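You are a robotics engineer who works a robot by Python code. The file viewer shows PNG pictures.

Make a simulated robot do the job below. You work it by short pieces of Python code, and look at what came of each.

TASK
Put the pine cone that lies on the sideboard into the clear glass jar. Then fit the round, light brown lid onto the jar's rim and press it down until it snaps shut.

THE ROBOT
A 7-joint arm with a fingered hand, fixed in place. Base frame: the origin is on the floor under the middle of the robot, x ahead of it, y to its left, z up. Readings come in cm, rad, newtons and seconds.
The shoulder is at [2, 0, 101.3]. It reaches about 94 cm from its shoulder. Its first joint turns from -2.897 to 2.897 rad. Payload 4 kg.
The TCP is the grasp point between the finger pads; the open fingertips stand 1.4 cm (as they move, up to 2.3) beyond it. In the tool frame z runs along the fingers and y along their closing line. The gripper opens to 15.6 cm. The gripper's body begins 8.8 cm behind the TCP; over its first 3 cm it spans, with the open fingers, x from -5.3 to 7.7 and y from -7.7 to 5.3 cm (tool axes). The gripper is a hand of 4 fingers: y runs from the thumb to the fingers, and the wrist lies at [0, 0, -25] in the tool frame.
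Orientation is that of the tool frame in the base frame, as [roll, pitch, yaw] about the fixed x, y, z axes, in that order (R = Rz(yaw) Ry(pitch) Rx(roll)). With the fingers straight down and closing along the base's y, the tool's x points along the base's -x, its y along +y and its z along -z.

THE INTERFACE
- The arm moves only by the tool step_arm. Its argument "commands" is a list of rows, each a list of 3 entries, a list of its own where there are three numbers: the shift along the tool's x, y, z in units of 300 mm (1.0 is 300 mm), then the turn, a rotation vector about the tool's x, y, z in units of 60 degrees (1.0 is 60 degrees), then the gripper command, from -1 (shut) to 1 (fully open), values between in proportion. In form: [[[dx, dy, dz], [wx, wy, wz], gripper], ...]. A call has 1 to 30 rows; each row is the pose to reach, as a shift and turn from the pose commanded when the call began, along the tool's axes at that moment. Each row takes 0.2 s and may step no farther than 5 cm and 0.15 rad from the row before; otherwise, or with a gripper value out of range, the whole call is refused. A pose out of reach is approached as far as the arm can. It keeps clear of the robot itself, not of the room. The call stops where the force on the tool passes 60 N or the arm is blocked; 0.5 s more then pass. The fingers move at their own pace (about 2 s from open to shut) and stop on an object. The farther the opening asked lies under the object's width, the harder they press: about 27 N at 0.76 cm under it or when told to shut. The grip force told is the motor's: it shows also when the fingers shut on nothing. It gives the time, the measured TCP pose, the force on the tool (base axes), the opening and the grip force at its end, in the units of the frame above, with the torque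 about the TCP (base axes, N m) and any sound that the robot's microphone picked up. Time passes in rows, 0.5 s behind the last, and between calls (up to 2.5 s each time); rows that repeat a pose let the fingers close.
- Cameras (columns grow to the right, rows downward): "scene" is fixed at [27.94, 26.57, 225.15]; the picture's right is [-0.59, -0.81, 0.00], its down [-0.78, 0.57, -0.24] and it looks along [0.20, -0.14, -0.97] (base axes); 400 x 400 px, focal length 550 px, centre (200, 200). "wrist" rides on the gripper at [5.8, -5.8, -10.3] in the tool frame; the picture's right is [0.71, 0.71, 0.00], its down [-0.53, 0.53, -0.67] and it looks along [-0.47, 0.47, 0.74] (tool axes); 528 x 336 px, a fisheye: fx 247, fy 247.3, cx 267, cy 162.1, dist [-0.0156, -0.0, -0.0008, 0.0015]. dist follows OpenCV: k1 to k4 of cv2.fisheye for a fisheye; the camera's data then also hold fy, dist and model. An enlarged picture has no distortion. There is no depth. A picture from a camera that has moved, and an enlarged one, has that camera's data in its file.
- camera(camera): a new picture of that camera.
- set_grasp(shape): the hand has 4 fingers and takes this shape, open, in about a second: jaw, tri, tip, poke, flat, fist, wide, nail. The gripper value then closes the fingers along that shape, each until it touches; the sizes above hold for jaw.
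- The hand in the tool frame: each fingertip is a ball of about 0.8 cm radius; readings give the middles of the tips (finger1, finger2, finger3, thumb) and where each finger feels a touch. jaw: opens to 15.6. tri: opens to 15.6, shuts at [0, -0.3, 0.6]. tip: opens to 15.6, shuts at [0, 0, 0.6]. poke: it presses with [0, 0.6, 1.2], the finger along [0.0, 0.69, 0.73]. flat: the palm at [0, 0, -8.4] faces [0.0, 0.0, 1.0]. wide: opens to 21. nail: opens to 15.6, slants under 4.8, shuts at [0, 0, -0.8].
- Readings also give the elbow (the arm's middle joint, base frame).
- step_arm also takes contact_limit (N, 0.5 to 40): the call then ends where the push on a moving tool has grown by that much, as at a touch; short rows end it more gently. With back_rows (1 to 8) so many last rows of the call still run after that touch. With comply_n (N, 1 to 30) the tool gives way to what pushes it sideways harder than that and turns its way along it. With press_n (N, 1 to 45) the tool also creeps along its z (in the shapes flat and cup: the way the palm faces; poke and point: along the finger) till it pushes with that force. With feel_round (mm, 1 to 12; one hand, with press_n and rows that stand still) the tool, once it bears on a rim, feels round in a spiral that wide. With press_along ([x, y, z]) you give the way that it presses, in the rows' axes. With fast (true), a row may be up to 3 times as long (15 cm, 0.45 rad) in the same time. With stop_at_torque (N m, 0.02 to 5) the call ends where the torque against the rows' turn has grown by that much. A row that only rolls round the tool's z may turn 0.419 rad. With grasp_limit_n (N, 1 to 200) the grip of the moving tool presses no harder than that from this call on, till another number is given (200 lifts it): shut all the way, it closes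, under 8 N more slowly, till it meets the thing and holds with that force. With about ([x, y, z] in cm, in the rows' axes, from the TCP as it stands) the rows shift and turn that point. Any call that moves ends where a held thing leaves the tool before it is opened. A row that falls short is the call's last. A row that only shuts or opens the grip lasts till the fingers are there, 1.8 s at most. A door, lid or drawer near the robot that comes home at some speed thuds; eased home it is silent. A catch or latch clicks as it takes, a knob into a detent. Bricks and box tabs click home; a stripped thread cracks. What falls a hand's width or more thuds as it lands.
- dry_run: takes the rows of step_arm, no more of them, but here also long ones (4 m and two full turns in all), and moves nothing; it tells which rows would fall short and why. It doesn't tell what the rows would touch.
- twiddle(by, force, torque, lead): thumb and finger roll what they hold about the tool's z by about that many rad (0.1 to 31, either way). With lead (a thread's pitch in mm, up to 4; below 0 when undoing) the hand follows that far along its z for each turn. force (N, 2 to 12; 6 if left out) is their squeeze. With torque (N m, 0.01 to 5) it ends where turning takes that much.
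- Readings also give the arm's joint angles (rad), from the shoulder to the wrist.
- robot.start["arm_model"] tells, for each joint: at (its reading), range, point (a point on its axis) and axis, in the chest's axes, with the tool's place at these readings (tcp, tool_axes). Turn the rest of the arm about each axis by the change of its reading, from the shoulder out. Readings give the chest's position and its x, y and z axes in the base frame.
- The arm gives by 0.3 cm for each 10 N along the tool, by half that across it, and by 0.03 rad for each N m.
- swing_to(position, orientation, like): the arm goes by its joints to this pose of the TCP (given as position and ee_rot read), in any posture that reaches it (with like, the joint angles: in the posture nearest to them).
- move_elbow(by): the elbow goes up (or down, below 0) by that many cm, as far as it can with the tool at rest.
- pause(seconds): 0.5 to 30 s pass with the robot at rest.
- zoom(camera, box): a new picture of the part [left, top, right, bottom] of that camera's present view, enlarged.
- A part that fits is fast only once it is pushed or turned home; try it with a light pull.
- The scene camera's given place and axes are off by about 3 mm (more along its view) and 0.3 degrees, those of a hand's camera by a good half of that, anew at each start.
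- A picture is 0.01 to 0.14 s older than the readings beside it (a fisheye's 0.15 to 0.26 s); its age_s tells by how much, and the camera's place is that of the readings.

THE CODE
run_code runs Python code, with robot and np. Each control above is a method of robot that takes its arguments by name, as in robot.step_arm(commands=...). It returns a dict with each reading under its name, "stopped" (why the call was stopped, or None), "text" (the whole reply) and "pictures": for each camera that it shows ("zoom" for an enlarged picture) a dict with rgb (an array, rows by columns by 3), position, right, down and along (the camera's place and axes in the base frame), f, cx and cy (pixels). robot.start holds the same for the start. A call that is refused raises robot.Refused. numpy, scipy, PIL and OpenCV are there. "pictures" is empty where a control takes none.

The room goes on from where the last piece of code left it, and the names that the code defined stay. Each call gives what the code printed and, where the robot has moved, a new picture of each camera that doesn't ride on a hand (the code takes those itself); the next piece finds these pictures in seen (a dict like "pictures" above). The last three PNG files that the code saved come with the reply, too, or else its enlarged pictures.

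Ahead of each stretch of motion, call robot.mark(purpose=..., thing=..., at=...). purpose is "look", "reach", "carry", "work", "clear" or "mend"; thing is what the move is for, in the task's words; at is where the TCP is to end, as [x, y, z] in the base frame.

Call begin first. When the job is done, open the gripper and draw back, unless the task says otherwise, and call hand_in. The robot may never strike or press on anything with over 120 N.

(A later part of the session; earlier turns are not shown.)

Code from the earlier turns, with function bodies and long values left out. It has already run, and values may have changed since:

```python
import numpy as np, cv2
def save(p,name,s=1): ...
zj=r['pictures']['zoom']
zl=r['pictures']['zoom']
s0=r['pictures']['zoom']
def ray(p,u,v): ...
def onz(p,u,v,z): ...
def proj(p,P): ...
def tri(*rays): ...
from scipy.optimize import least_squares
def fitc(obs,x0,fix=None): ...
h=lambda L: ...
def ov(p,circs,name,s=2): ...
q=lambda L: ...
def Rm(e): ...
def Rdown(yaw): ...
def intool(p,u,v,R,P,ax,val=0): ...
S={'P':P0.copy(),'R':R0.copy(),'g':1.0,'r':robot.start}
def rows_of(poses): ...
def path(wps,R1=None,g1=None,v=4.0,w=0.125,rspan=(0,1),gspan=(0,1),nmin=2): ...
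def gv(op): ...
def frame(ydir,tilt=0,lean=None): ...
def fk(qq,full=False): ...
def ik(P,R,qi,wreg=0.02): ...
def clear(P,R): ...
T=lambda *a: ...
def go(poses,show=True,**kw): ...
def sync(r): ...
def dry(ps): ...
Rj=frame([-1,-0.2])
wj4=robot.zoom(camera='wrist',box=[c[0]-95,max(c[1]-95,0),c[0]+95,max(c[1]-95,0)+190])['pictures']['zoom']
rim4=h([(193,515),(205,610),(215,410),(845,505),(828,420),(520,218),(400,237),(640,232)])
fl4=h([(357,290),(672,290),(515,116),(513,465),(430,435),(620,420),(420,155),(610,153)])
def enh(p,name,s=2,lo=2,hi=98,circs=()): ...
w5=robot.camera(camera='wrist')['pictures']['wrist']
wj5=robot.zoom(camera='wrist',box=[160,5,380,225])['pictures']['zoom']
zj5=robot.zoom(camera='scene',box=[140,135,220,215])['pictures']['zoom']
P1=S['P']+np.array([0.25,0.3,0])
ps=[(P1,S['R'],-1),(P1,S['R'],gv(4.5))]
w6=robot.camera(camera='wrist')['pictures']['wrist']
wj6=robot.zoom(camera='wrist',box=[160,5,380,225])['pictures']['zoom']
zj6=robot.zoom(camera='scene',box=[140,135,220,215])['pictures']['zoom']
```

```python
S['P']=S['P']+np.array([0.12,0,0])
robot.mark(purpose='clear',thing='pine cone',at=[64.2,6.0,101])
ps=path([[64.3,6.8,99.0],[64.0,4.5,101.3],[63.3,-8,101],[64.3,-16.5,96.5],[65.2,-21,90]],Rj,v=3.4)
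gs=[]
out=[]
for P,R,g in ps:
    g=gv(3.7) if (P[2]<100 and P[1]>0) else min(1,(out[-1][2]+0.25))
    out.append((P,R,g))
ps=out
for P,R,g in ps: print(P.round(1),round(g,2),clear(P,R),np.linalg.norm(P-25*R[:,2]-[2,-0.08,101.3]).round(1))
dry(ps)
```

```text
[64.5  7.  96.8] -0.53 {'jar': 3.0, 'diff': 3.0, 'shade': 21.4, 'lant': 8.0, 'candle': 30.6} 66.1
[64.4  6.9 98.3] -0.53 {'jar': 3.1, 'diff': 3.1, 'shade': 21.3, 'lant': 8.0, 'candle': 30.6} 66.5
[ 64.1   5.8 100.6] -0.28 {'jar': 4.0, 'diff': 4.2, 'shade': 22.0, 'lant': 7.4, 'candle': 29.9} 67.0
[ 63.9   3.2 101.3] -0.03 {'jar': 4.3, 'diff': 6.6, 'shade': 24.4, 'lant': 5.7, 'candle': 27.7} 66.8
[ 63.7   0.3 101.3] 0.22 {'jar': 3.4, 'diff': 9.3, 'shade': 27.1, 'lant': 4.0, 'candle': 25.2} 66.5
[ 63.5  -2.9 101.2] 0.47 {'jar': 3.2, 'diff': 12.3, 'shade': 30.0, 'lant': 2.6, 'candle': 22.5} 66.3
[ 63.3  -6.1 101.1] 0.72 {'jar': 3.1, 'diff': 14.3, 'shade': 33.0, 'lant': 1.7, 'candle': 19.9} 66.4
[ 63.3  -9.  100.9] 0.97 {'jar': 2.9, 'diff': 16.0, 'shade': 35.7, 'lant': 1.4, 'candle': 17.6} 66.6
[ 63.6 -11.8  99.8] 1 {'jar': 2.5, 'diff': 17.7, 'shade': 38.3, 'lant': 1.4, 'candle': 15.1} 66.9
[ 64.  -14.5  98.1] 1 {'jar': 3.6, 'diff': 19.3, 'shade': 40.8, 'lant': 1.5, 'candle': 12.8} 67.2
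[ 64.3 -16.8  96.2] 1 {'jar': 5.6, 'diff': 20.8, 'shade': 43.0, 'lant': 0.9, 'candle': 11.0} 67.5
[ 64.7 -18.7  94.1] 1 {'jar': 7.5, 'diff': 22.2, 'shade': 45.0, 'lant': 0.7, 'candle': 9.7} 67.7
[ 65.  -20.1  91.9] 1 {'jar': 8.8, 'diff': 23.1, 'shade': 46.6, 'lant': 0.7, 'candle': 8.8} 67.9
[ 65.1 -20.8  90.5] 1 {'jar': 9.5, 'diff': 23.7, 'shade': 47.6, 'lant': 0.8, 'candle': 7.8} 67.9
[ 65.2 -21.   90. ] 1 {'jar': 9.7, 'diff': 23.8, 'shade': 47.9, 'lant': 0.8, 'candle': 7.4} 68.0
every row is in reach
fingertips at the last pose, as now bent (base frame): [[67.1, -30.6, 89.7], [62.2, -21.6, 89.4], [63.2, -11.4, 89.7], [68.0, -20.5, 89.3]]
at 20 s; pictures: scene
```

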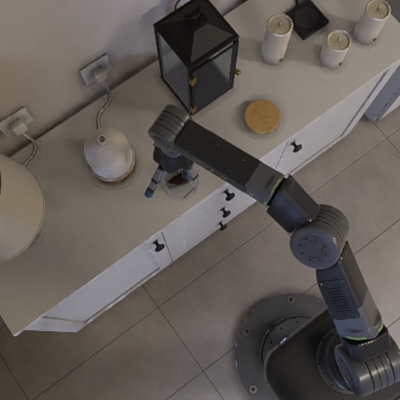

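```python
print('knob',[onz(s0,596/2.5,180/2.5,z).round(1) for z in (86,90,94)])
ps=path([[64.3,6.8,99.0],[64.0,4.5,101.3],[62.8,-8,101],[63.3,-16.5,96.5],[64.3,-21.5,90]],Rj,v=3.4)
out=[]
for i,(P,R,g) in enumerate(ps):
    out.append((P,R,gv(3.7) if i<4 else min(1,out[-1][2]+0.22)))
robot.mark(purpose='reach',thing='round, light brown lid',at=[66,-23,82])
r=go(out)
r=robot.set_grasp(shape='jaw'); print(r['fingertips'],r['position']); S['g']=1
w7=robot.camera(camera='wrist')['pictures']['wrist']; ov(w7,[(66,-22.97,82,4.92)],'w7.png')
c=proj(w7,[66,-23,81.5])[0]; print(c)
wl7=robot.zoom(camera='wrist',box=[c[0]-80,max(c[1]-80,0),c[0]+80,max(c[1]-80,0)+160])['pictures']['zoom']; save(wl7,'wl7.png',2)
zj7=robot.zoom(camera='scene',box=[140,135,220,215])['pictures']['zoom']; enh(zj7,'zj7.png',2,10,99.5)
```

```text
knob [array([ 79.1, -24.2,  86. ]), array([ 77.6, -22.8,  90. ]), array([ 76.2, -21.3,  94. ])]
time_s: 23.8
position: [64.16, -21.42, 90.09]
ee_rot: [-3.14, -0.001, -1.376]
force: [-0.6, -0.1, 0.6]
torque: [-0.01, 0.01, -0.01]
opening: 15.55
gripper_force: 0.1
shape: tip
fingertips: [[11.5, 0.03, -1.06], [0.01, 8.57, 0.58], [-11.38, 0.0, -1.09], [-0.01, -8.66, 0.56]]
joint angles: [0.625, 1.087, 0.838, 0.737, 2.421, -1.517, -0.295]
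elbow: [27.92, -15.29, 113.94]
joints allow a turn about the tool's z of: [3.316, -2.793]
[[8.69, -0.01, 0.49], [0.01, 8.57, 0.58], [-8.71, 0.05, 0.54], [-0.01, -8.66, 0.56]] [64.17, -21.4, 90.09]
[270.20486252  53.37791555]
at 25 s; pictures: scene, w7.png, wl7.png, zj7.png
```

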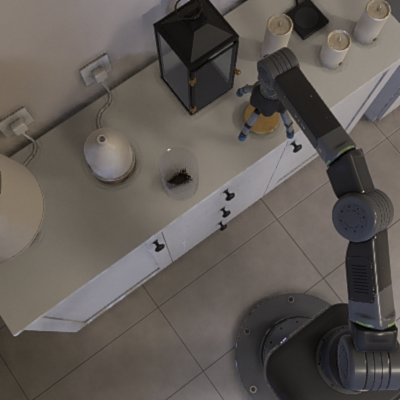

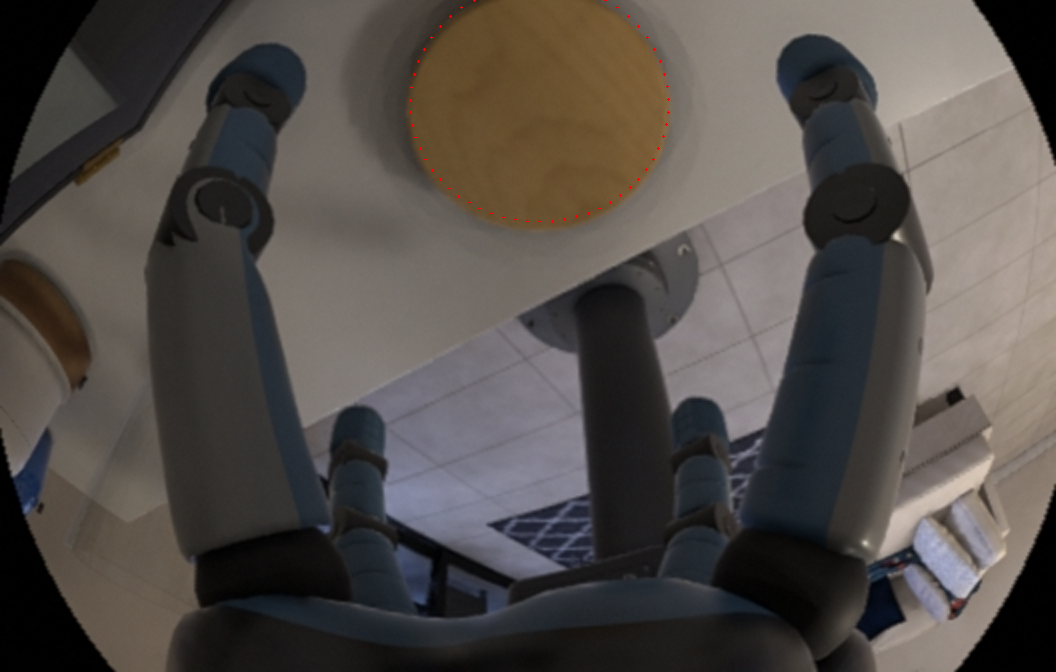

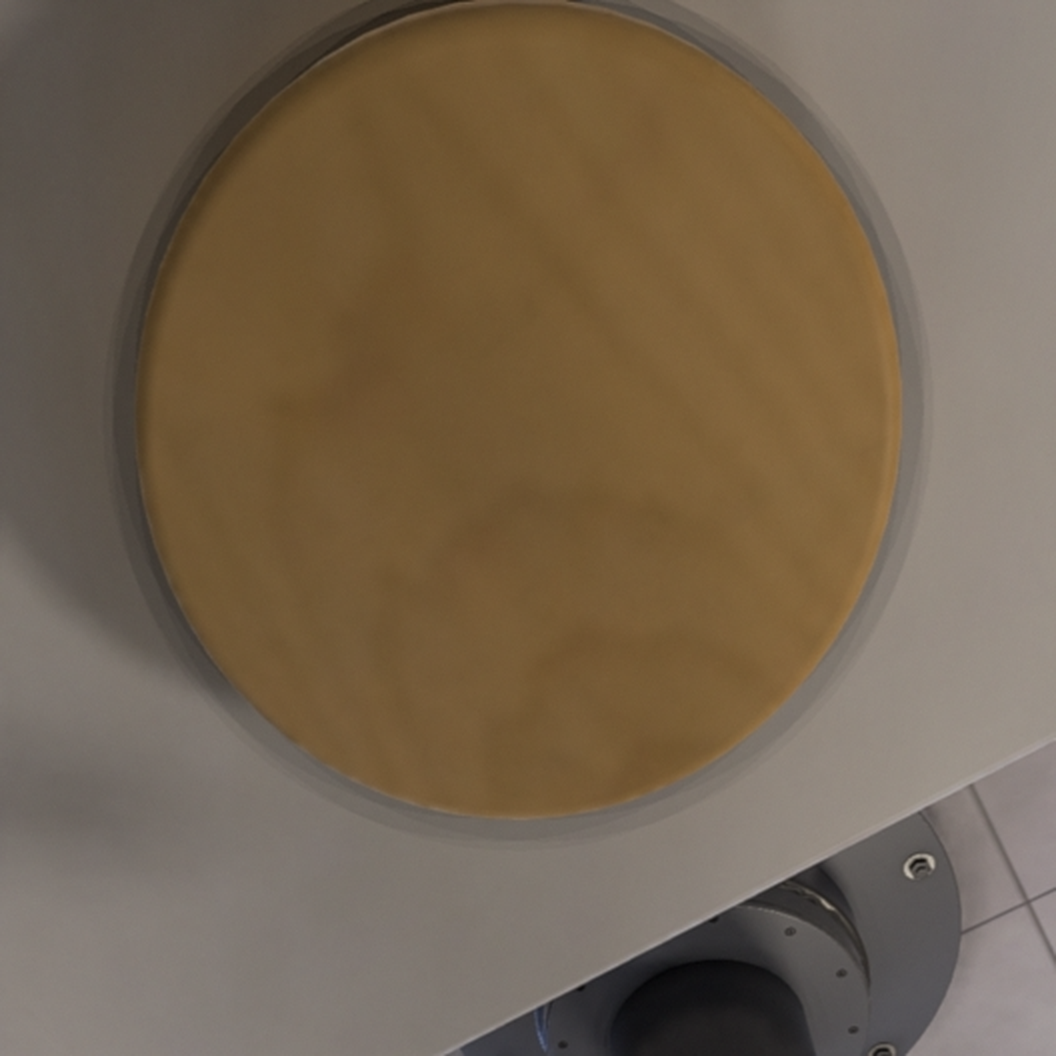

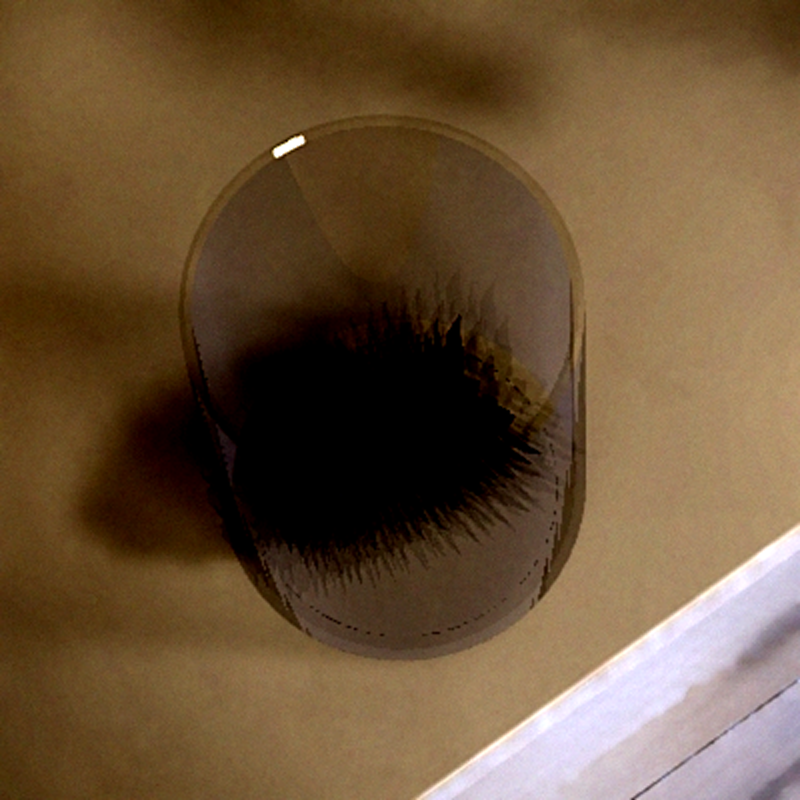

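```python
def outline(p,thr=0.42):
    hsv=cv2.cvtColor(cv2.GaussianBlur(p['rgb'],(0,0),0.8),cv2.COLOR_RGB2HSV).astype(float)
    m=((hsv[...,1]/255>thr)&(hsv[...,0]>10)&(hsv[...,0]<28)&(hsv[...,2]>45)).astype(np.uint8)
    m=cv2.morphologyEx(m,cv2.MORPH_OPEN,np.ones((3,3),np.uint8))
    cs,_=cv2.findContours(m,cv2.RETR_EXTERNAL,cv2.CHAIN_APPROX_NONE)
    return max(cs,key=cv2.contourArea)[:,0,:].astype(float)+0.5
c7=outline(wl7,0.36); cz=outline(zl,0.36)
far7=[p for p in c7[::12] if p[1]>170]; near7=[p for p in c7[::6] if 2<p[1]<40]
farz=[p for p in cz[::8] if p[1]<190]; nearz=[p for p in cz[::8] if p[1]>215]
for z in (81,81.5,82,82.5,83):
    a=fitc([(wl7,far7)],[66,-23,z,5],fix=z); b=fitc([(zl,farz)],[66,-23,z,5],fix=z); cn=fitc([(zl,nearz)],[66,-23,z,5],fix=z)
    nr=[np.hypot(*(onz(wl7,u,v,z)[:2]-a[0][:2])).round(2) for u,v in near7[::6]]
    print(z,a[0],np.abs(a[1]).max(),b[0],np.abs(b[1]).max(),cn[0],nr)
for z in (79.5,80,80.5): print(z,onz(wl7,1055/2,727/2,z).round(2),onz(wl7,445/2,1052/2,z).round(2),onz(wj4,1055/2,272/2,z).round(2),onz(wj4,440/2,655/2,z).round(2))
zz=robot.zoom(camera='scene',box=[242,104,282,144])['pictures']['zoom']; enh(zz,'zz.png',2,1,99.5)
```

```text
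81 [ 65.47 -22.6   83.41   5.3 ] 0.02 [ 66.2  -23.21  80.59   5.01] 0.04 [ 65.92 -22.9  188.1    4.95] [np.float64(5.42), np.float64(5.43), np.float64(5.37), np.float64(5.31), np.float64(5.34)]
81.5 [ 65.61 -22.68  81.91   5.16] 0.02 [ 66.07 -23.04  81.5    5.  ] 0.04 [ 65.78 -22.73  82.34   4.93] [np.float64(5.28), np.float64(5.29), np.float64(5.23), np.float64(5.18), np.float64(5.21)]
82 [ 65.75 -22.77  82.05   5.03] 0.02 [ 65.93 -22.87  82.     4.98] 0.04 [ 65.65 -22.56  82.     4.92] [np.float64(5.13), np.float64(5.14), np.float64(5.09), np.float64(5.03), np.float64(5.06)]
82.5 [ 65.89 -22.85 -25.73   4.89] 0.02 [ 65.8  -22.7   81.66   4.96] 0.04 [ 65.52 -22.39  82.61   4.9 ] [np.float64(4.99), np.float64(5.0), np.float64(4.95), np.float64(4.9), np.float64(4.93)]
83 [ 66.02 -22.94  83.03   4.75] 0.02 [ 65.67 -22.52 -25.62   4.94] 0.04 [ 65.39 -22.22  83.21   4.88] [np.float64(4.86), np.float64(4.87), np.float64(4.82), np.float64(4.76), np.float64(4.79)]
79.5 [ 56.6  -27.85  79.5 ] [ 56.42 -14.77  79.5 ] [56.81 -5.75 79.5 ] [56.73 14.72 79.5 ]
80 [ 56.94 -27.8   80.  ] [ 56.76 -15.04  80.  ] [57.03 -5.63 80.  ] [56.94 14.53 80.  ]
80.5 [ 57.29 -27.76  80.5 ] [ 57.11 -15.31  80.5 ] [57.24 -5.5  80.5 ] [57.16 14.34 80.5 ]
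at 25 s; pictures: zz.png
```

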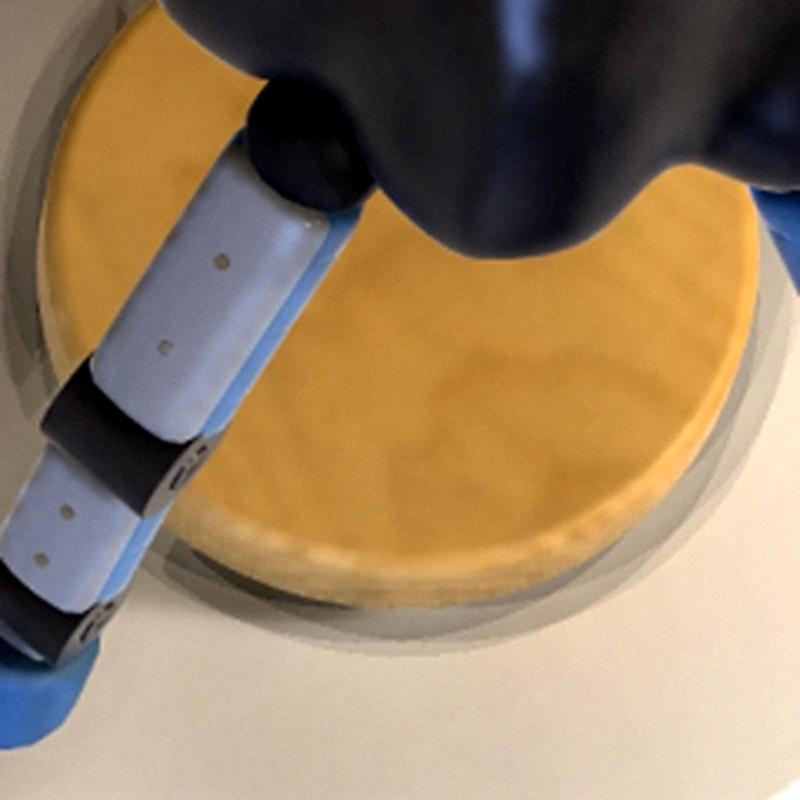

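```python
S['P']=np.array(r['position'])
Pl=np.array([65.83,-22.8,82.25])
ps=path([[65.55,-22.55,85.5],Pl],g1=gv(12.2),v=1.9,gspan=(0,0.6))
ps+=[(Pl,S['R'],-1)]
print(len(ps)); t=robot.dry_run(commands=rows_of(ps))['text']; print(t)
assert t.startswith('every row')
r=go(ps,grasp_limit_n=20)
w8=robot.camera(camera='wrist')['pictures']['wrist']; ov(w8,[(65.82,-22.81,82.2,4.97)],'w8.png')
wl8=robot.zoom(camera='wrist',box=[155,35,385,265])['pictures']['zoom']; save(wl8,'wl8.png',2)
```

```text
7
every row is in reach
fingertips at the last pose, as now bent (base frame): [[67.6, -31.4, 81.4], [57.5, -24.6, 81.4], [64.2, -14.4, 81.5], [74.4, -21.2, 81.4]]
time_s: 27.8
position: [65.81, -22.83, 81.97]
ee_rot: [-3.14, -0.001, -1.376]
force: [-0.2, 0.1, 0.6]
torque: [0.02, -0.01, 0.03]
opening: 9.27
gripper_force: 19.9
shape: jaw
fingertips: [[5.26, 0.03, 0.63], [0.04, 5.25, 0.54], [-5.46, -0.16, 0.57], [0.05, -5.64, 0.55]]
touch: [[4.79, -0.02, 0.54], [0.05, 4.67, 0.67], [-5.06, -0.1, 0.6], [0.03, -5.12, 0.64]]
joint angles: [0.581, 1.253, 0.808, 0.625, 2.374, -1.438, -0.335]
elbow: [29.82, -15.42, 108.84]
joints allow a turn about the tool's z of: [3.316, -2.618]
at 28 s; pictures: scene, w8.png, wl8.png
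```

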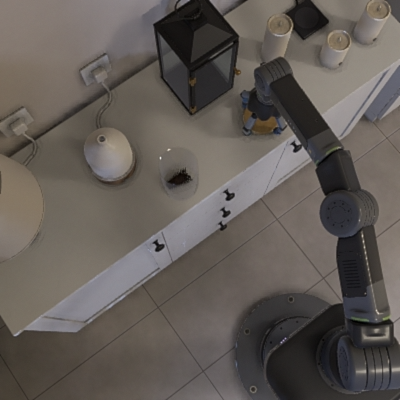

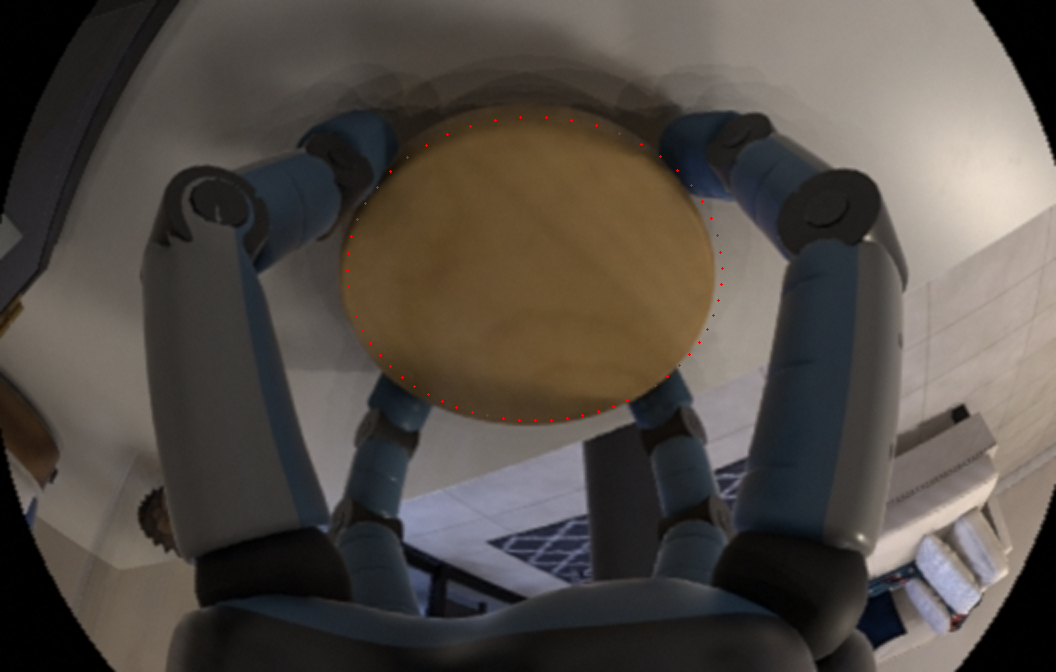

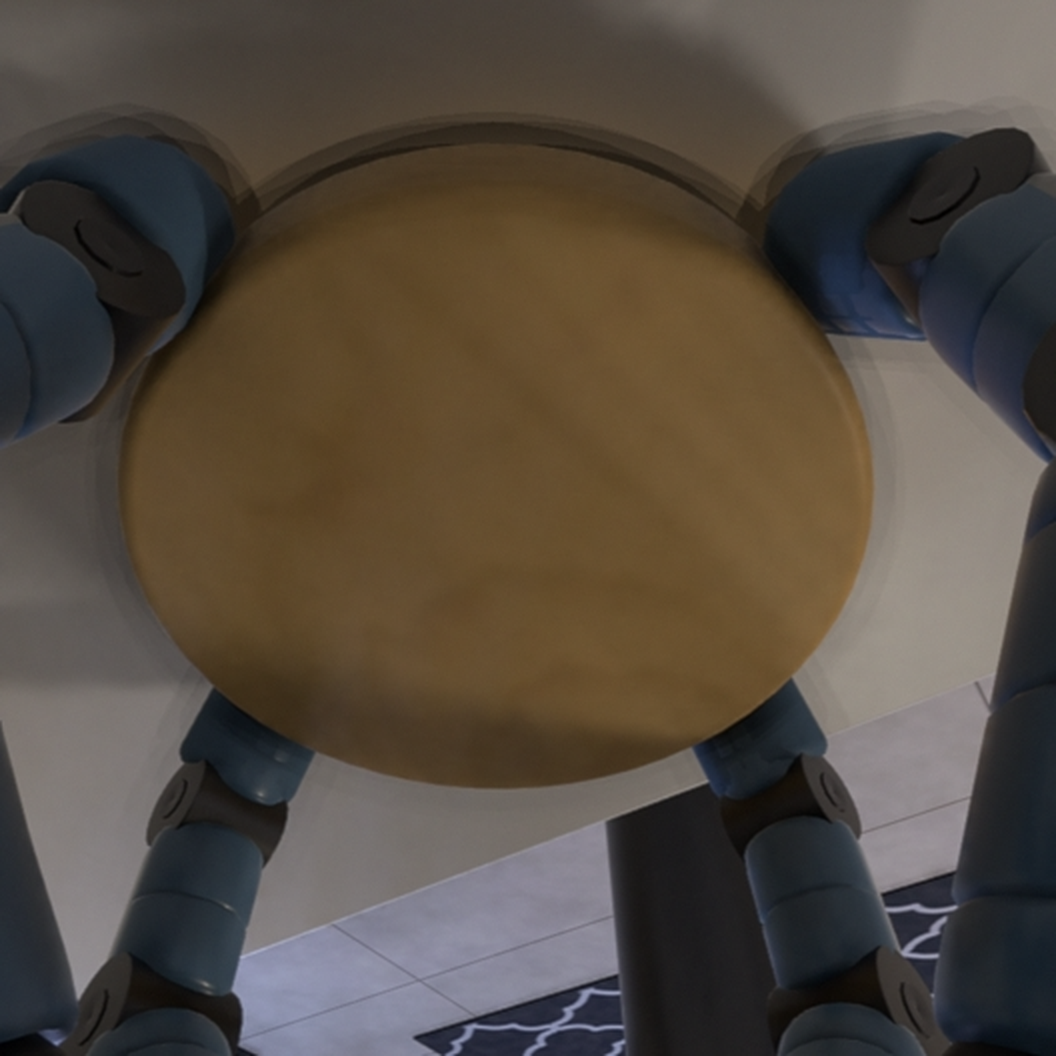

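```python
P8=np.array(r['position']);R8=Rm(r['ee_rot'])
far8=h([(120,490),(135,570),(175,640),(230,700),(330,757),(420,781),(505,788),(600,777),(690,748),(790,678),(850,595),(873,480),(860,405)])
near8=h([(300,194),(400,156),(500,143),(600,154),(700,194)])
for z in (81.8,82.0,82.2,82.4):
    a=fitc([(wl8,far8)],[66,-23,z,5],fix=z); print(z,a[0],np.abs(a[1]).max(),'tool',(R8.T@(np.r_[a[0][:2],z]-P8)).round(2))
a=fitc([(wl8,far8)],[66,-23,82.2,5],fix=82.2)[0]
for z in (80.6,80.9,81.2,81.5): print(z,[np.hypot(*(onz(wl8,u,v,z)[:2]-a[:2])).round(2) for u,v in near8])
# jar in scene: shift from start
import scipy.ndimage as ni
A=zj['rgb'].astype(np.float32).mean(2);B=zj7['rgb'].astype(np.float32).mean(2)
hp=lambda X:np.clip(X-ni.gaussian_filter(X,4),-4,4)
A=hp(A);B=hp(B)
for nm,(a0,a1,b0,b1) in dict(top=(50,125,80,300),bot=(295,338,130,280)).items():
    print(nm,cv2.phaseCorrelate(A[a0:a1,b0:b1].copy(),B[a0:a1,b0:b1].copy()))
```

```text
81.8 [ 65.48 -22.33  80.12   5.24] 0.03 tool [-0.55  0.23  0.17]
82.0 [ 65.62 -22.42  82.     5.14] 0.03 tool [-0.44  0.11 -0.03]
82.2 [ 65.76 -22.52  81.79   5.04] 0.03 tool [-0.31 -0.01 -0.23]
82.4 [ 65.89 -22.62  82.4    4.93] 0.03 tool [-0.19 -0.12 -0.43]
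80.6 [np.float64(5.03), np.float64(5.01), np.float64(5.03), np.float64(5.06), np.float64(5.08)]
80.9 [np.float64(5.09), np.float64(5.09), np.float64(5.11), np.float64(5.14), np.float64(5.14)]
81.2 [np.float64(5.15), np.float64(5.17), np.float64(5.2), np.float64(5.22), np.float64(5.21)]
81.5 [np.float64(5.21), np.float64(5.25), np.float64(5.29), np.float64(5.3), np.float64(5.27)]
top ((1.4604702493224977, 0.5745178308236092), 0.7744338107638888)
bot ((0.9991599624654697, 0.44407863730803143), 1.0361176511976453)
at 28 s; pictures: none, as the robot has not moved
```

```python
S['P']=P8.copy()
Pt=np.array([64.2,6.36,100.5])
ps=path([[65.3,-22.0,86.5],[63.3,-16.5,96.5],[63,-7,101.6],[63.9,3,101.6],Pt],v=3.4)
for P,R,g in ps: print(P.round(1),clear(P,R)['jar'],np.linalg.norm(P-25*R[:,2]-[2,-0.08,101.3]).round(1))
t=robot.dry_run(commands=rows_of(ps))['text']; print(t)
assert t.startswith('every row')
robot.mark(purpose='carry',thing="round, light brown lid onto the jar's rim",at=[64.2,6.36,97.8])
r=go(ps)
w9=robot.camera(camera='wrist')['pictures']['wrist']; ov(w9,[(64.28,6.57,96.58,4.95),(64.24,6.58,80.13,4.2)],'w9.png')
wl9=robot.zoom(camera='wrist',box=[155,5,385,235])['pictures']['zoom']; enh(wl9,'wl9.png',2,1,99.5,[(64.28,6.57,96.58,4.95),(64.24,6.58,80.13,4.2)])
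zj9=robot.zoom(camera='scene',box=[140,130,220,210])['pictures']['zoom']; enh(zj9,'zj9.png',2,1,99.5)
```

```text
[ 65.8 -22.8  82.4] 11.4 68.0
[ 65.6 -22.6  83.7] 11.3 67.9
[ 65.4 -22.2  85.9] 10.8 67.8
[ 64.9 -21.3  88.6] 10.0 67.6
[ 64.3 -20.1  91.4] 8.9 67.2
[ 63.7 -18.5  94.1] 7.4 66.8
[ 63.3 -16.7  96.3] 5.8 66.6
[ 63.2 -14.6  98.1] 4.0 66.6
[ 63.1 -12.  100. ] 2.9 66.6
[ 63.   -9.1 101.3] 3.3 66.5
[ 63.   -6.3 101.6] 3.6 66.3
[ 63.2  -3.3 101.6] 3.6 66.3
[ 63.5  -0.3 101.6] 3.7 66.5
[ 63.9   2.6 101.6] 4.6 66.9
[ 64.1   4.7 101.2] 4.3 67.0
[ 64.2   5.9 100.7] 4.1 67.0
[ 64.2   6.4 100.5] 4.0 67.1
every row is in reach
fingertips at the last pose, as now bent (base frame): [[65.3, 1.0, 100.0], [59.2, 5.2, 100.0], [63.3, 11.6, 100.1], [69.8, 7.3, 100.1]]
time_s: 31.6
position: [64.31, 6.31, 100.69]
ee_rot: [3.137, 0.002, -1.376]
force: [0.8, 0.0, -1.2]
torque: [0.03, 0.01, -0.01]
opening: 9.25
gripper_force: 19.9
shape: jaw
fingertips: [[5.26, 0.03, 0.63], [0.04, 5.25, 0.54], [-5.58, 0.02, 0.59], [0.05, -5.64, 0.55]]
touch: [[4.74, 0.03, 0.62], [0.09, 4.68, 0.63], [-5.0, 0.03, 0.69], [-0.05, -5.13, 0.58]]
joint angles: [0.209, 0.937, 0.881, 0.709, 2.468, -1.689, 0.127]
elbow: [29.54, -2.78, 118.55]
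joints allow a turn about the tool's z of: [2.967, -3.142]
at 32 s; pictures: scene, w9.png, wl9.png, zj9.png
```

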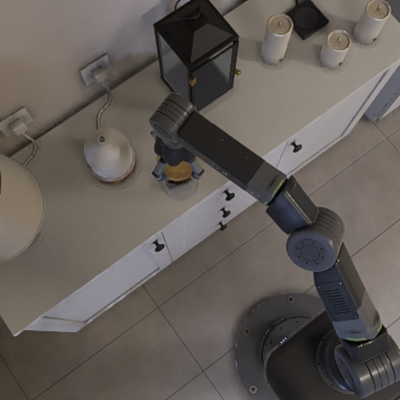

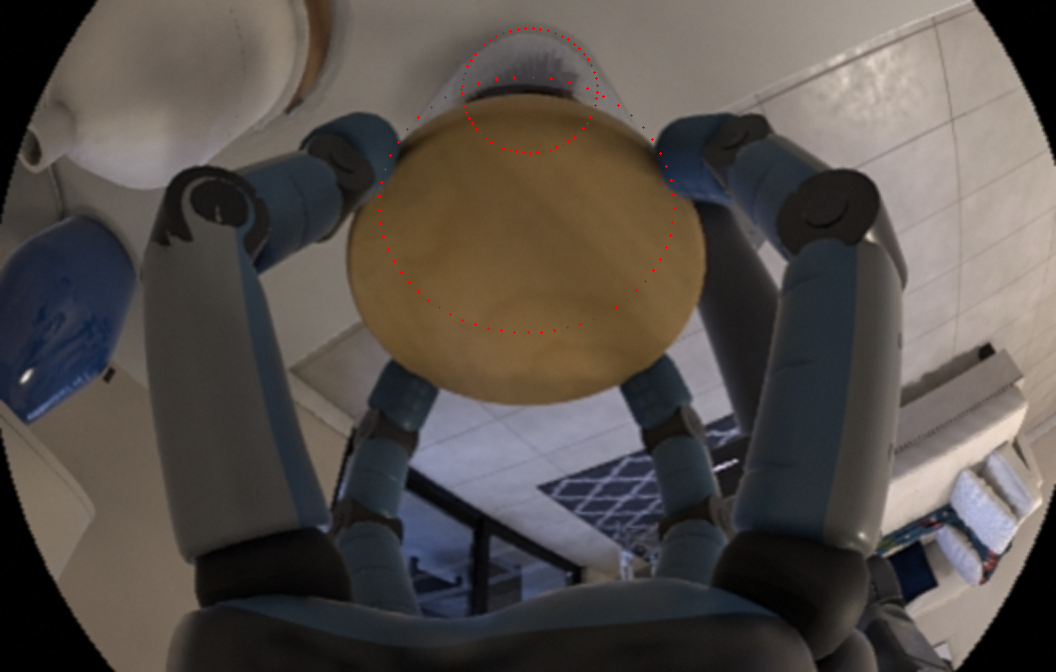

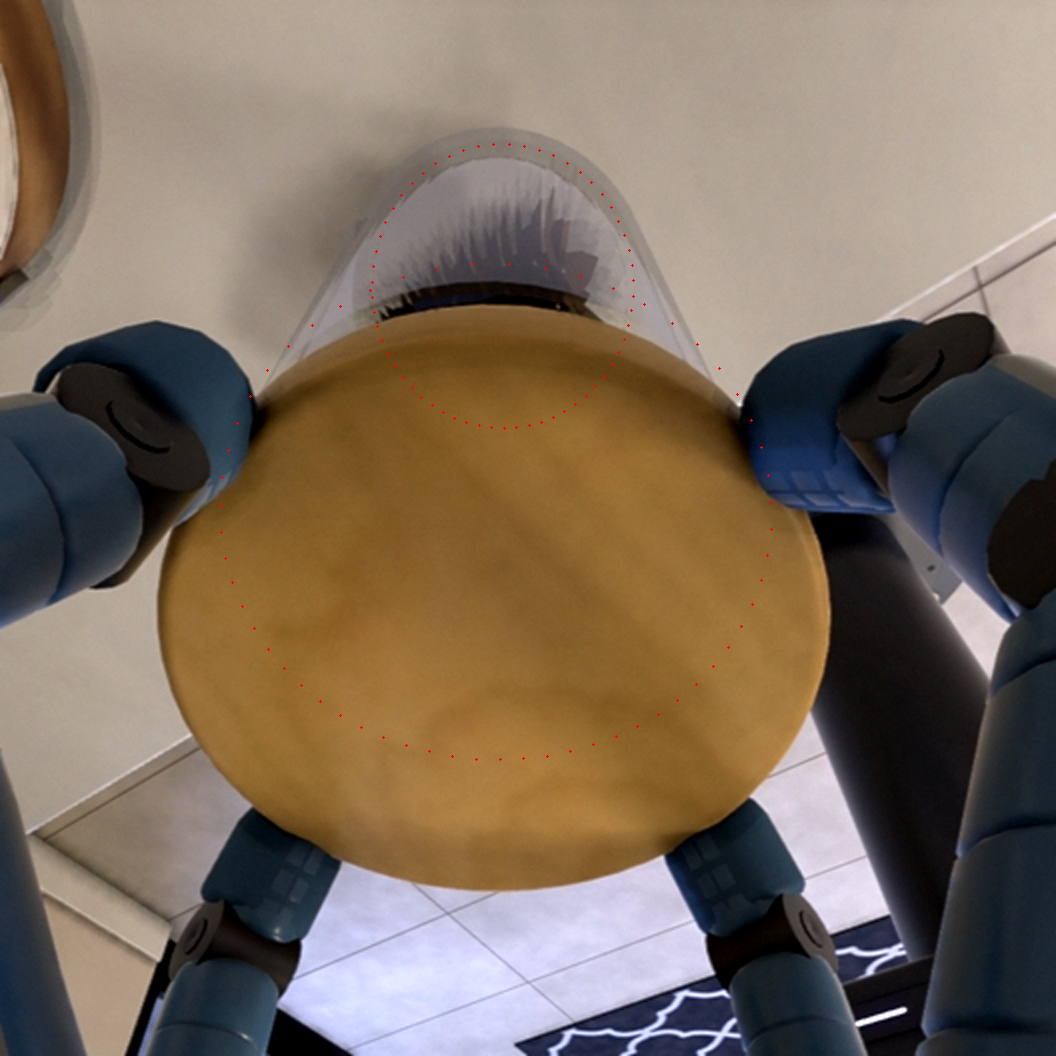

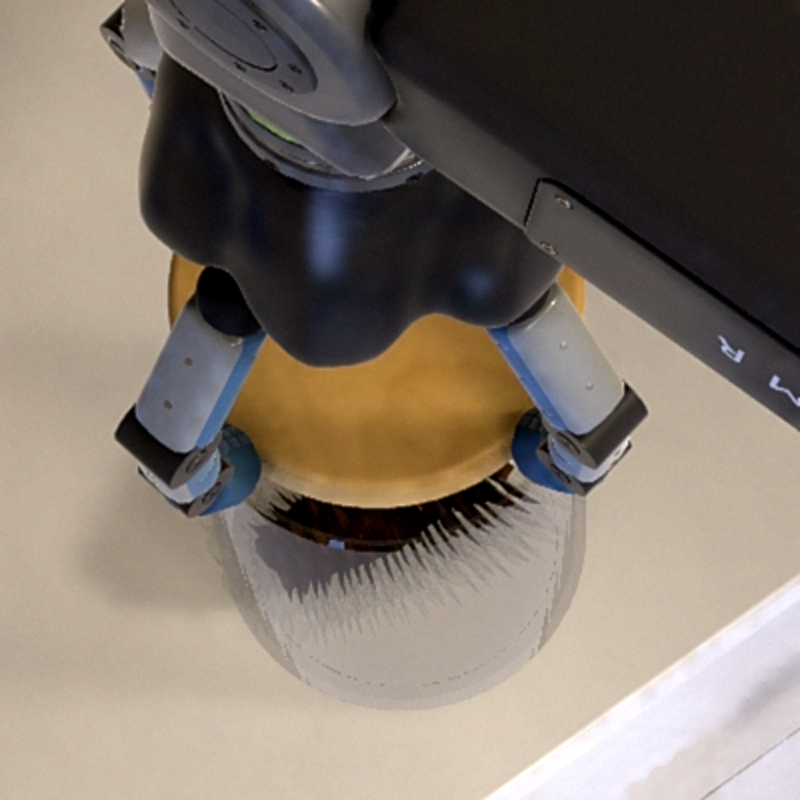

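```python
P9=np.array(r['position']);R9=Rm(r['ee_rot'])
far9=h([(158,605),(170,690),(205,760),(250,808),(342,860),(420,883),(497,890),(580,881),(665,854),(750,797),(810,710),(830,610),(820,545)])
near9=h([(300,365),(400,320),(497,305),(600,320),(700,373)])
def edgepts(p,pts,c,sgn=1):
    im=cv2.GaussianBlur(p['rgb'].astype(np.float32),(0,0),0.7); f=(im[...,0]-im[...,2])/(im.sum(2)+15)
    out=[]
    for u,v in pts:
        d=np.array([u,v])-c; d/=np.linalg.norm(d); t=np.arange(-4,4.01,0.1)
        val=ni.map_coordinates(f,[v+t*d[1]-0.5,u+t*d[0]-0.5],order=1); g=np.gradient(val); k=np.argmin(ni.gaussian_filter1d(g,4)); out.append((u+t[k]*d[0],v+t[k]*d[1]))
    return out
def lidfit(p,far,near,P,R,Rr=4.95,th=None,tilt=False):
    def res(x):
        n=np.array([x[4],x[5],1.]) if tilt else np.array([0,0,1.]); n/=np.linalg.norm(n); o_=[]
        for pts,off in ((far,0),(near,x[3] if th is None else th)):
            c=x[:3]+n*off
            for u,v in pts:
                o,d=ray(p,u,v);o=R.T@(o-P);d=R.T@d;X=o+d*((c-o)@n)/(d@n);o_.append(np.linalg.norm(X-c)-Rr)
        return np.r_[o_,1e-3*x[3:]]
    s=least_squares(res,[0,0,0,1,0,0]);return s.x.round(3),np.abs(s.fun).max().round(3)
f8=edgepts(wl8,far8,np.array([248,240.]));n8=edgepts(wl8,near8,np.array([248,240.]))
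f9=edgepts(wl9,far9,np.array([248,300.]));n9=edgepts(wl9,near9,np.array([248,300.]))
a8=lidfit(wl8,f8,n8,P8,R8);print(a8)
a9=lidfit(wl9,f9,n9,P9,R9);print(a9)
print(lidfit(wl8,f8,n8,P8,R8,th=a8[0][3],tilt=True),lidfit(wl9,f9,n9,P9,R9,th=a8[0][3],tilt=True))
print('lid centre',(P9+R9@a9[0][:3]).round(2))
# scene view
print('scene lid near edge',[ (z,fitc([(zj9,h([(168,305),(585,305),(300,492),(380,507),(460,492),(175,262),(575,268)]))],[64,6,z,5],fix=z)) for z in (99,99.5,100)])
save(wl9,'wl9b.png',2)
wb=robot.zoom(camera='wrist',box=[205,0,325,80])['pictures']['zoom']; enh(wb,'wb.png',2,1,99.5,[(64.28,6.57,96.58,4.95),(64.24,6.58,80.13,4.2)])
```

```text
(array([-0.2  , -0.141, -0.419,  1.605,  0.   ,  0.   ]), np.float64(0.076))
(array([-0.177, -0.066,  0.426,  1.499,  0.   ,  0.   ]), np.float64(0.052))
(array([-0.189, -0.129, -0.407, -0.   , -0.006, -0.002]), np.float64(0.078)) (array([-0.18 , -0.037,  0.458, -0.   , -0.008, -0.002]), np.float64(0.056))
lid centre [ 64.34   6.5  100.26]
scene lid near edge [(99, (array([64.36,  6.51, 99.23,  4.99]), array([ 0.02,  0.06, -0.06, -0.01,  0.06,  0.01, -0.08]))), (99.5, (array([64.21,  6.59, 99.5 ,  4.97]), array([ 0.02,  0.06, -0.06, -0.01,  0.06,  0.01, -0.08]))), (100, (array([ 64.07,   6.67, 100.  ,   4.95]), array([ 0.02,  0.06, -0.06, -0.01,  0.06,  0.01, -0.08])))]
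at 32 s; pictures: wl9b.png, wb.png
```

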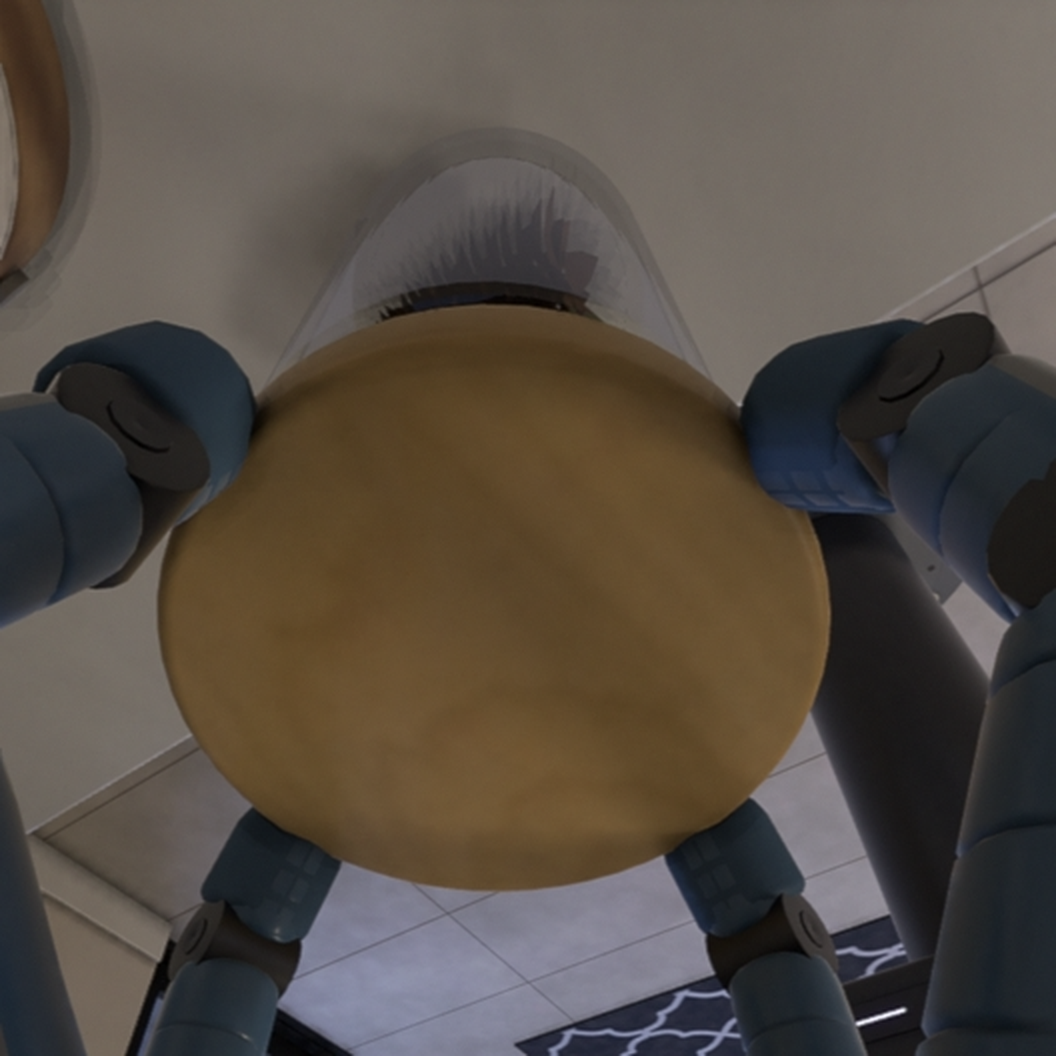

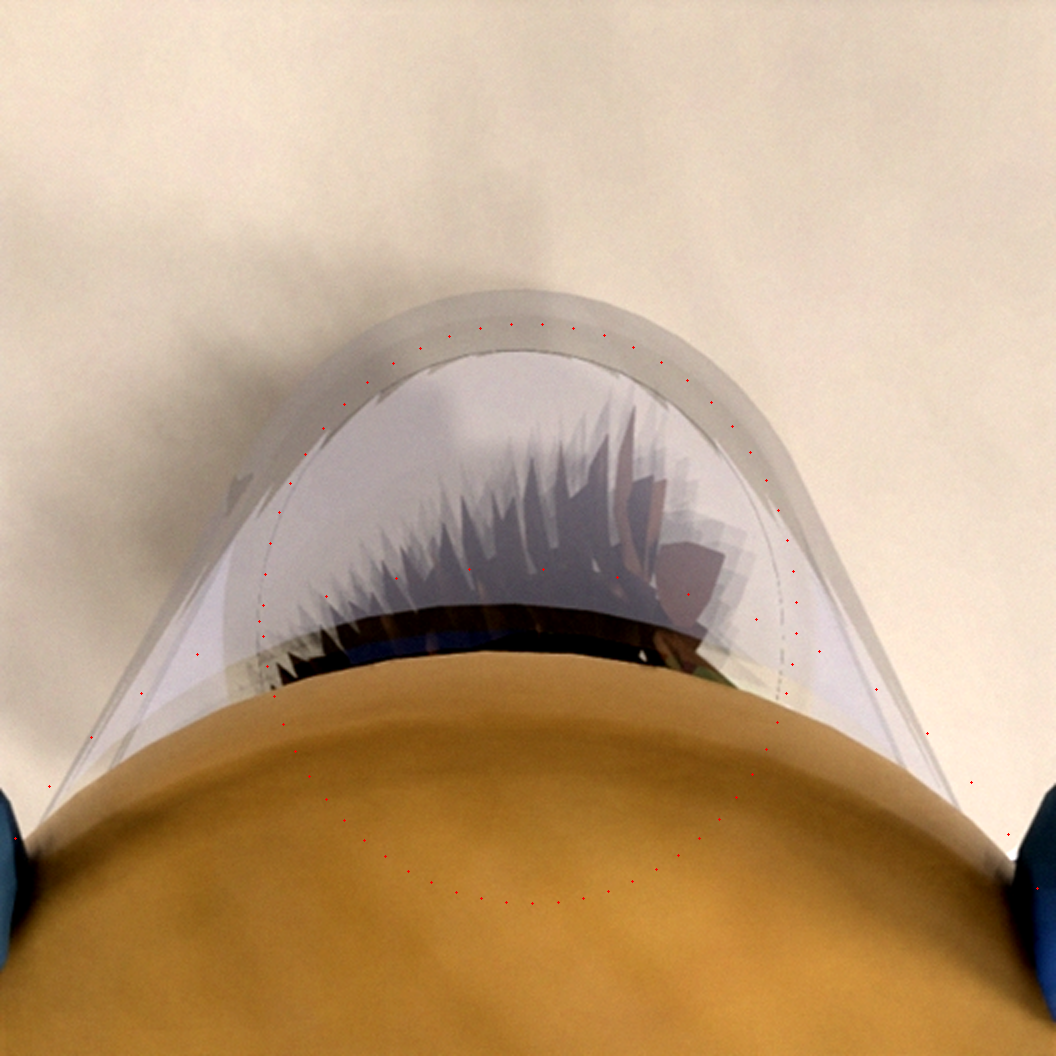

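```python
fl9=h([(260,620),(290,510),(380,398),(520,350),(660,400),(750,500),(783,620),(778,690)])
rim9=h([(515,604),(400,611),(640,618),(700,640),(280,646)])
for z in (80.13,80.3,80.5): print(z,fitc([(wb,fl9)],[64,6,z,4.2],fix=z))
for z in (96.4,96.6,96.8):
    for cx,cy in ((64.1,6.7),):
        print(z,[np.hypot(*(onz(wb,u,v,z)[:2]-[cx,cy])).round(2) for u,v in rim9])
# same for the earlier close view, for comparison
print(fitc([(wj4,fl4)],[64,6,80.13,4.2],fix=80.13)[0], fitc([(wj4,rim4)],[64,6,96.6,4.2],fix=96.6)[0])
print('scene jar',fitc([(zj7,h([(386,115),(180,305),(585,310),(382,502)]))],[64,6,96.76,5],fix=96.76))
print('scene jar floor', fitc([(zj9,h([(557,545),(400,686),(320,665),(500,660),(545,595)]))],[64,6,80.26,5],fix=80.26))
```

```text
80.13 (array([64.07,  6.84, 80.13,  4.14]), array([ 0.02, -0.03, -0.01,  0.04, -0.03,  0.  ,  0.01, -0.01]))
80.3 (array([64.11,  6.82, 85.93,  4.11]), array([ 0.02, -0.03, -0.01,  0.04, -0.03,  0.  ,  0.01, -0.01]))
80.5 (array([64.15,  6.78, 80.55,  4.09]), array([ 0.02, -0.03, -0.01,  0.04, -0.03,  0.  ,  0.01, -0.01]))
96.4 [np.float64(4.89), np.float64(4.91), np.float64(4.9), np.float64(4.86), np.float64(4.92)]
96.6 [np.float64(4.95), np.float64(4.96), np.float64(4.94), np.float64(4.91), np.float64(4.96)]
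96.8 [np.float64(5.0), np.float64(5.01), np.float64(4.99), np.float64(4.95), np.float64(5.0)]
[64.29  6.62 80.16  4.17] [ 64.35   6.6  -19.5    4.95]
scene jar (array([63.9 ,  6.74, 95.89,  4.96]), array([ 0., -0., -0.,  0.]))
scene jar floor (array([63.82,  6.79, 80.36,  4.13]), array([ 0.  , -0.08,  0.03,  0.08, -0.04]))
at 32 s; pictures: none, as the robot has not moved
```

```python
S['P']=P9.copy()
Pa=P9+np.array([-0.25,0.2,0])
ps=[(np.r_[Pa[:2],100.2],S['R'],-1),(np.r_[Pa[:2],99.7],S['R'],-1)]+[(np.r_[Pa[:2],z],S['R'],-1) for z in (99.35,99.0,98.7,98.4,98.1,97.8)]
r=go(ps,contact_limit=5)
def look(tag):
    global wz,sz
    wz=robot.zoom(camera='wrist',box=[155,5,385,235])['pictures']['zoom']; enh(wz,'wz%s.png'%tag,2,1,99.5)
    sz=robot.zoom(camera='scene',box=[140,130,220,210])['pictures']['zoom']; enh(sz,'sz%s.png'%tag,2,1,99.5)
look('10')
```

```text
time_s: 34.0
position: [64.05, 6.38, 98.36]
ee_rot: [3.141, 0.001, -1.378]
force: [-1.1, -0.7, 0.5]
torque: [-0.02, -0.04, -0.03]
opening: 9.25
gripper_force: 19.7
shape: jaw
fingertips: [[5.26, 0.03, 0.63], [0.04, 5.25, 0.54], [-5.52, -0.11, 0.59], [0.05, -5.64, 0.55]]
touch: [[4.71, -0.06, 0.65], [0.03, 4.68, 0.62], [-4.93, -0.14, 0.64], [-0.01, -5.08, 0.61]]
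joint angles: [0.253, 0.927, 0.89, 0.826, 2.473, -1.611, 0.161]
elbow: [29.35, -4.13, 119.0]
joints allow a turn about the tool's z of: [2.967, -3.316]
stopped in row 8: the force on the tool changed by as much as was asked; the commanded pose now lies on the row's line, as far along as the tool got
at 34 s; pictures: scene, wz10.png, sz10.png
```

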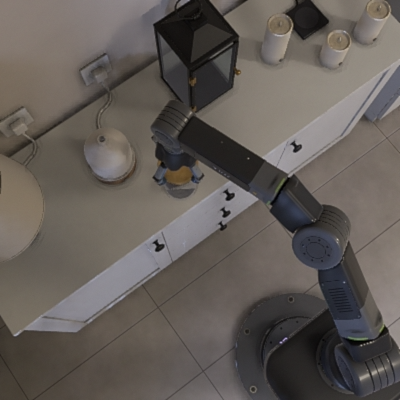

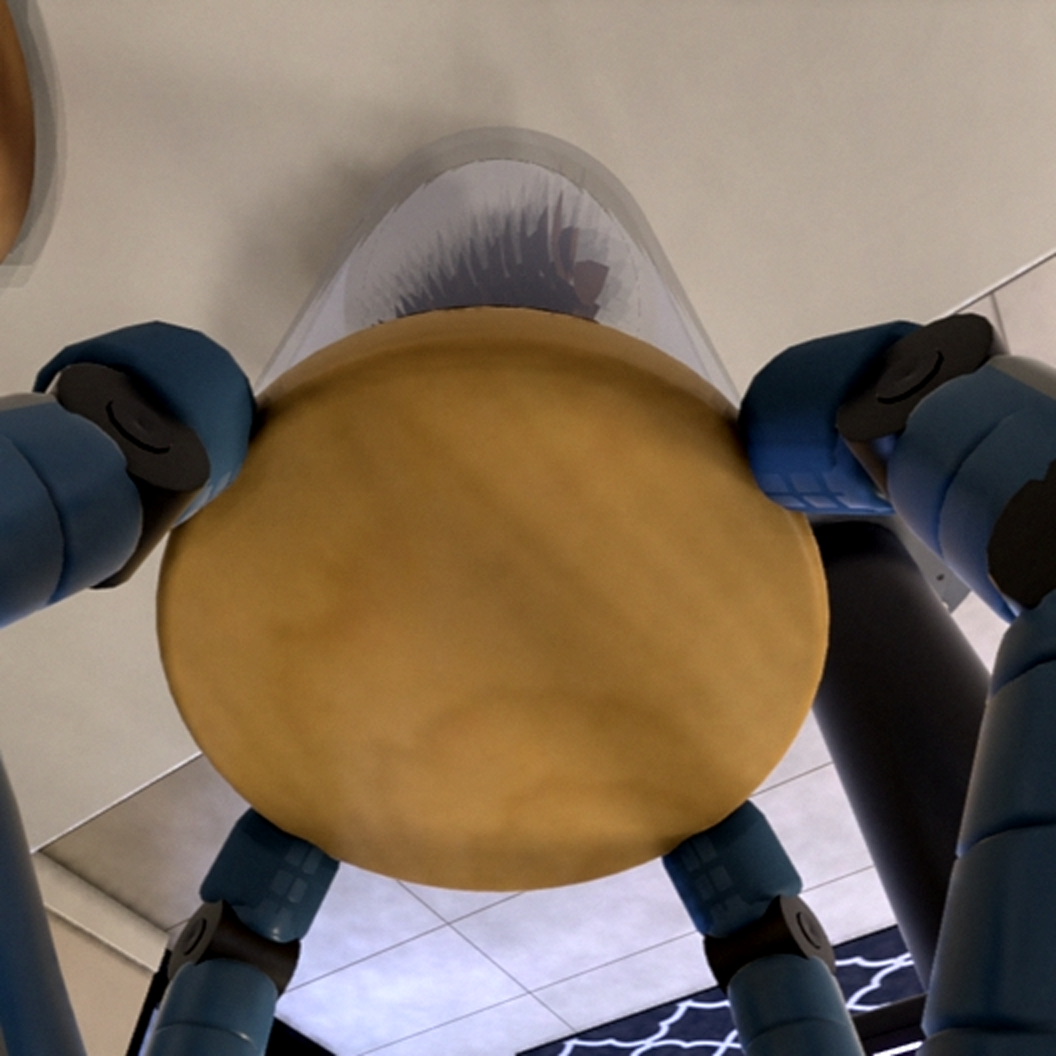

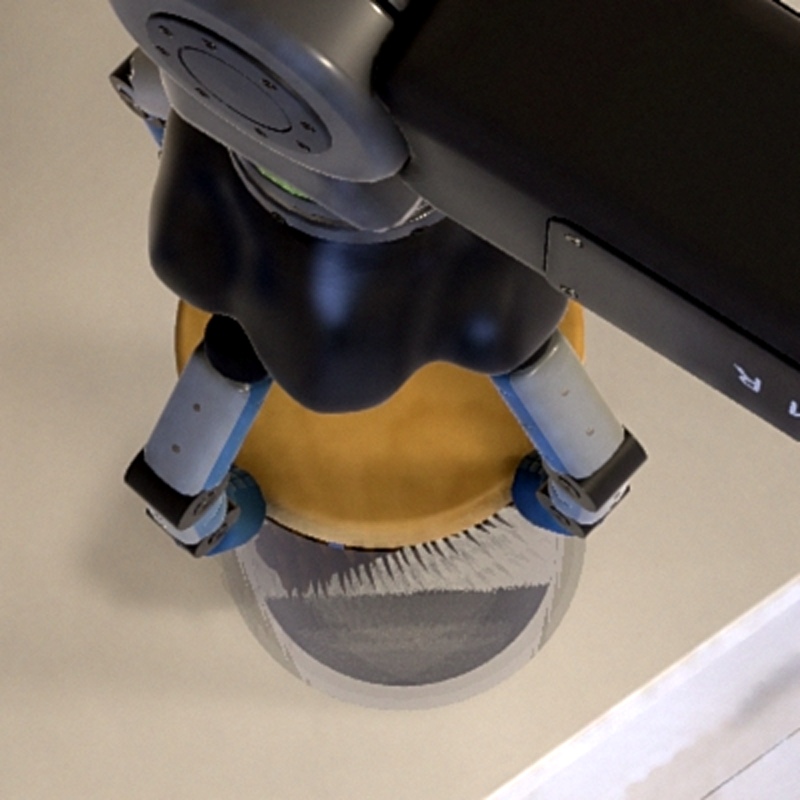

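```python
robot.mark(purpose='work',thing='press the lid down until it snaps shut',at=[64.05,6.38,97.9])
Pc=S['P'].copy()
ps=[(Pc-[0,0,d],S['R'],-1) for d in (0.25,0.5,0.75,1.0,1.2,1.4,1.4,1.4)]
r=go(ps,contact_limit=36)
look('11')
```

```text
time_s: 36.0
position: [64.03, 6.38, 98.06]
ee_rot: [-3.135, 0.003, -1.377]
force: [-0.1, -1.6, 23.0]
mean force: [-1.08, -1.63, 23.19]
torque: [-0.09, 0.03, -0.01]
opening: 9.21
gripper_force: 20.1
shape: jaw
fingertips: [[5.26, 0.03, 0.63], [0.04, 5.25, 0.54], [-5.48, 0.0, 0.59], [-0.03, -5.53, 0.56]]
touch: [[4.82, 0.03, 0.65], [-0.02, 4.64, 0.64], [-4.98, 0.03, 0.6], [-0.03, -5.13, 0.57]]
joint angles: [0.264, 0.92, 0.894, 0.85, 2.473, -1.59, 0.169]
elbow: [29.19, -4.33, 119.23]
joints allow a turn about the tool's z of: [2.967, -3.316]
heard: snap
at 36 s; pictures: scene, wz11.png, sz11.png
```

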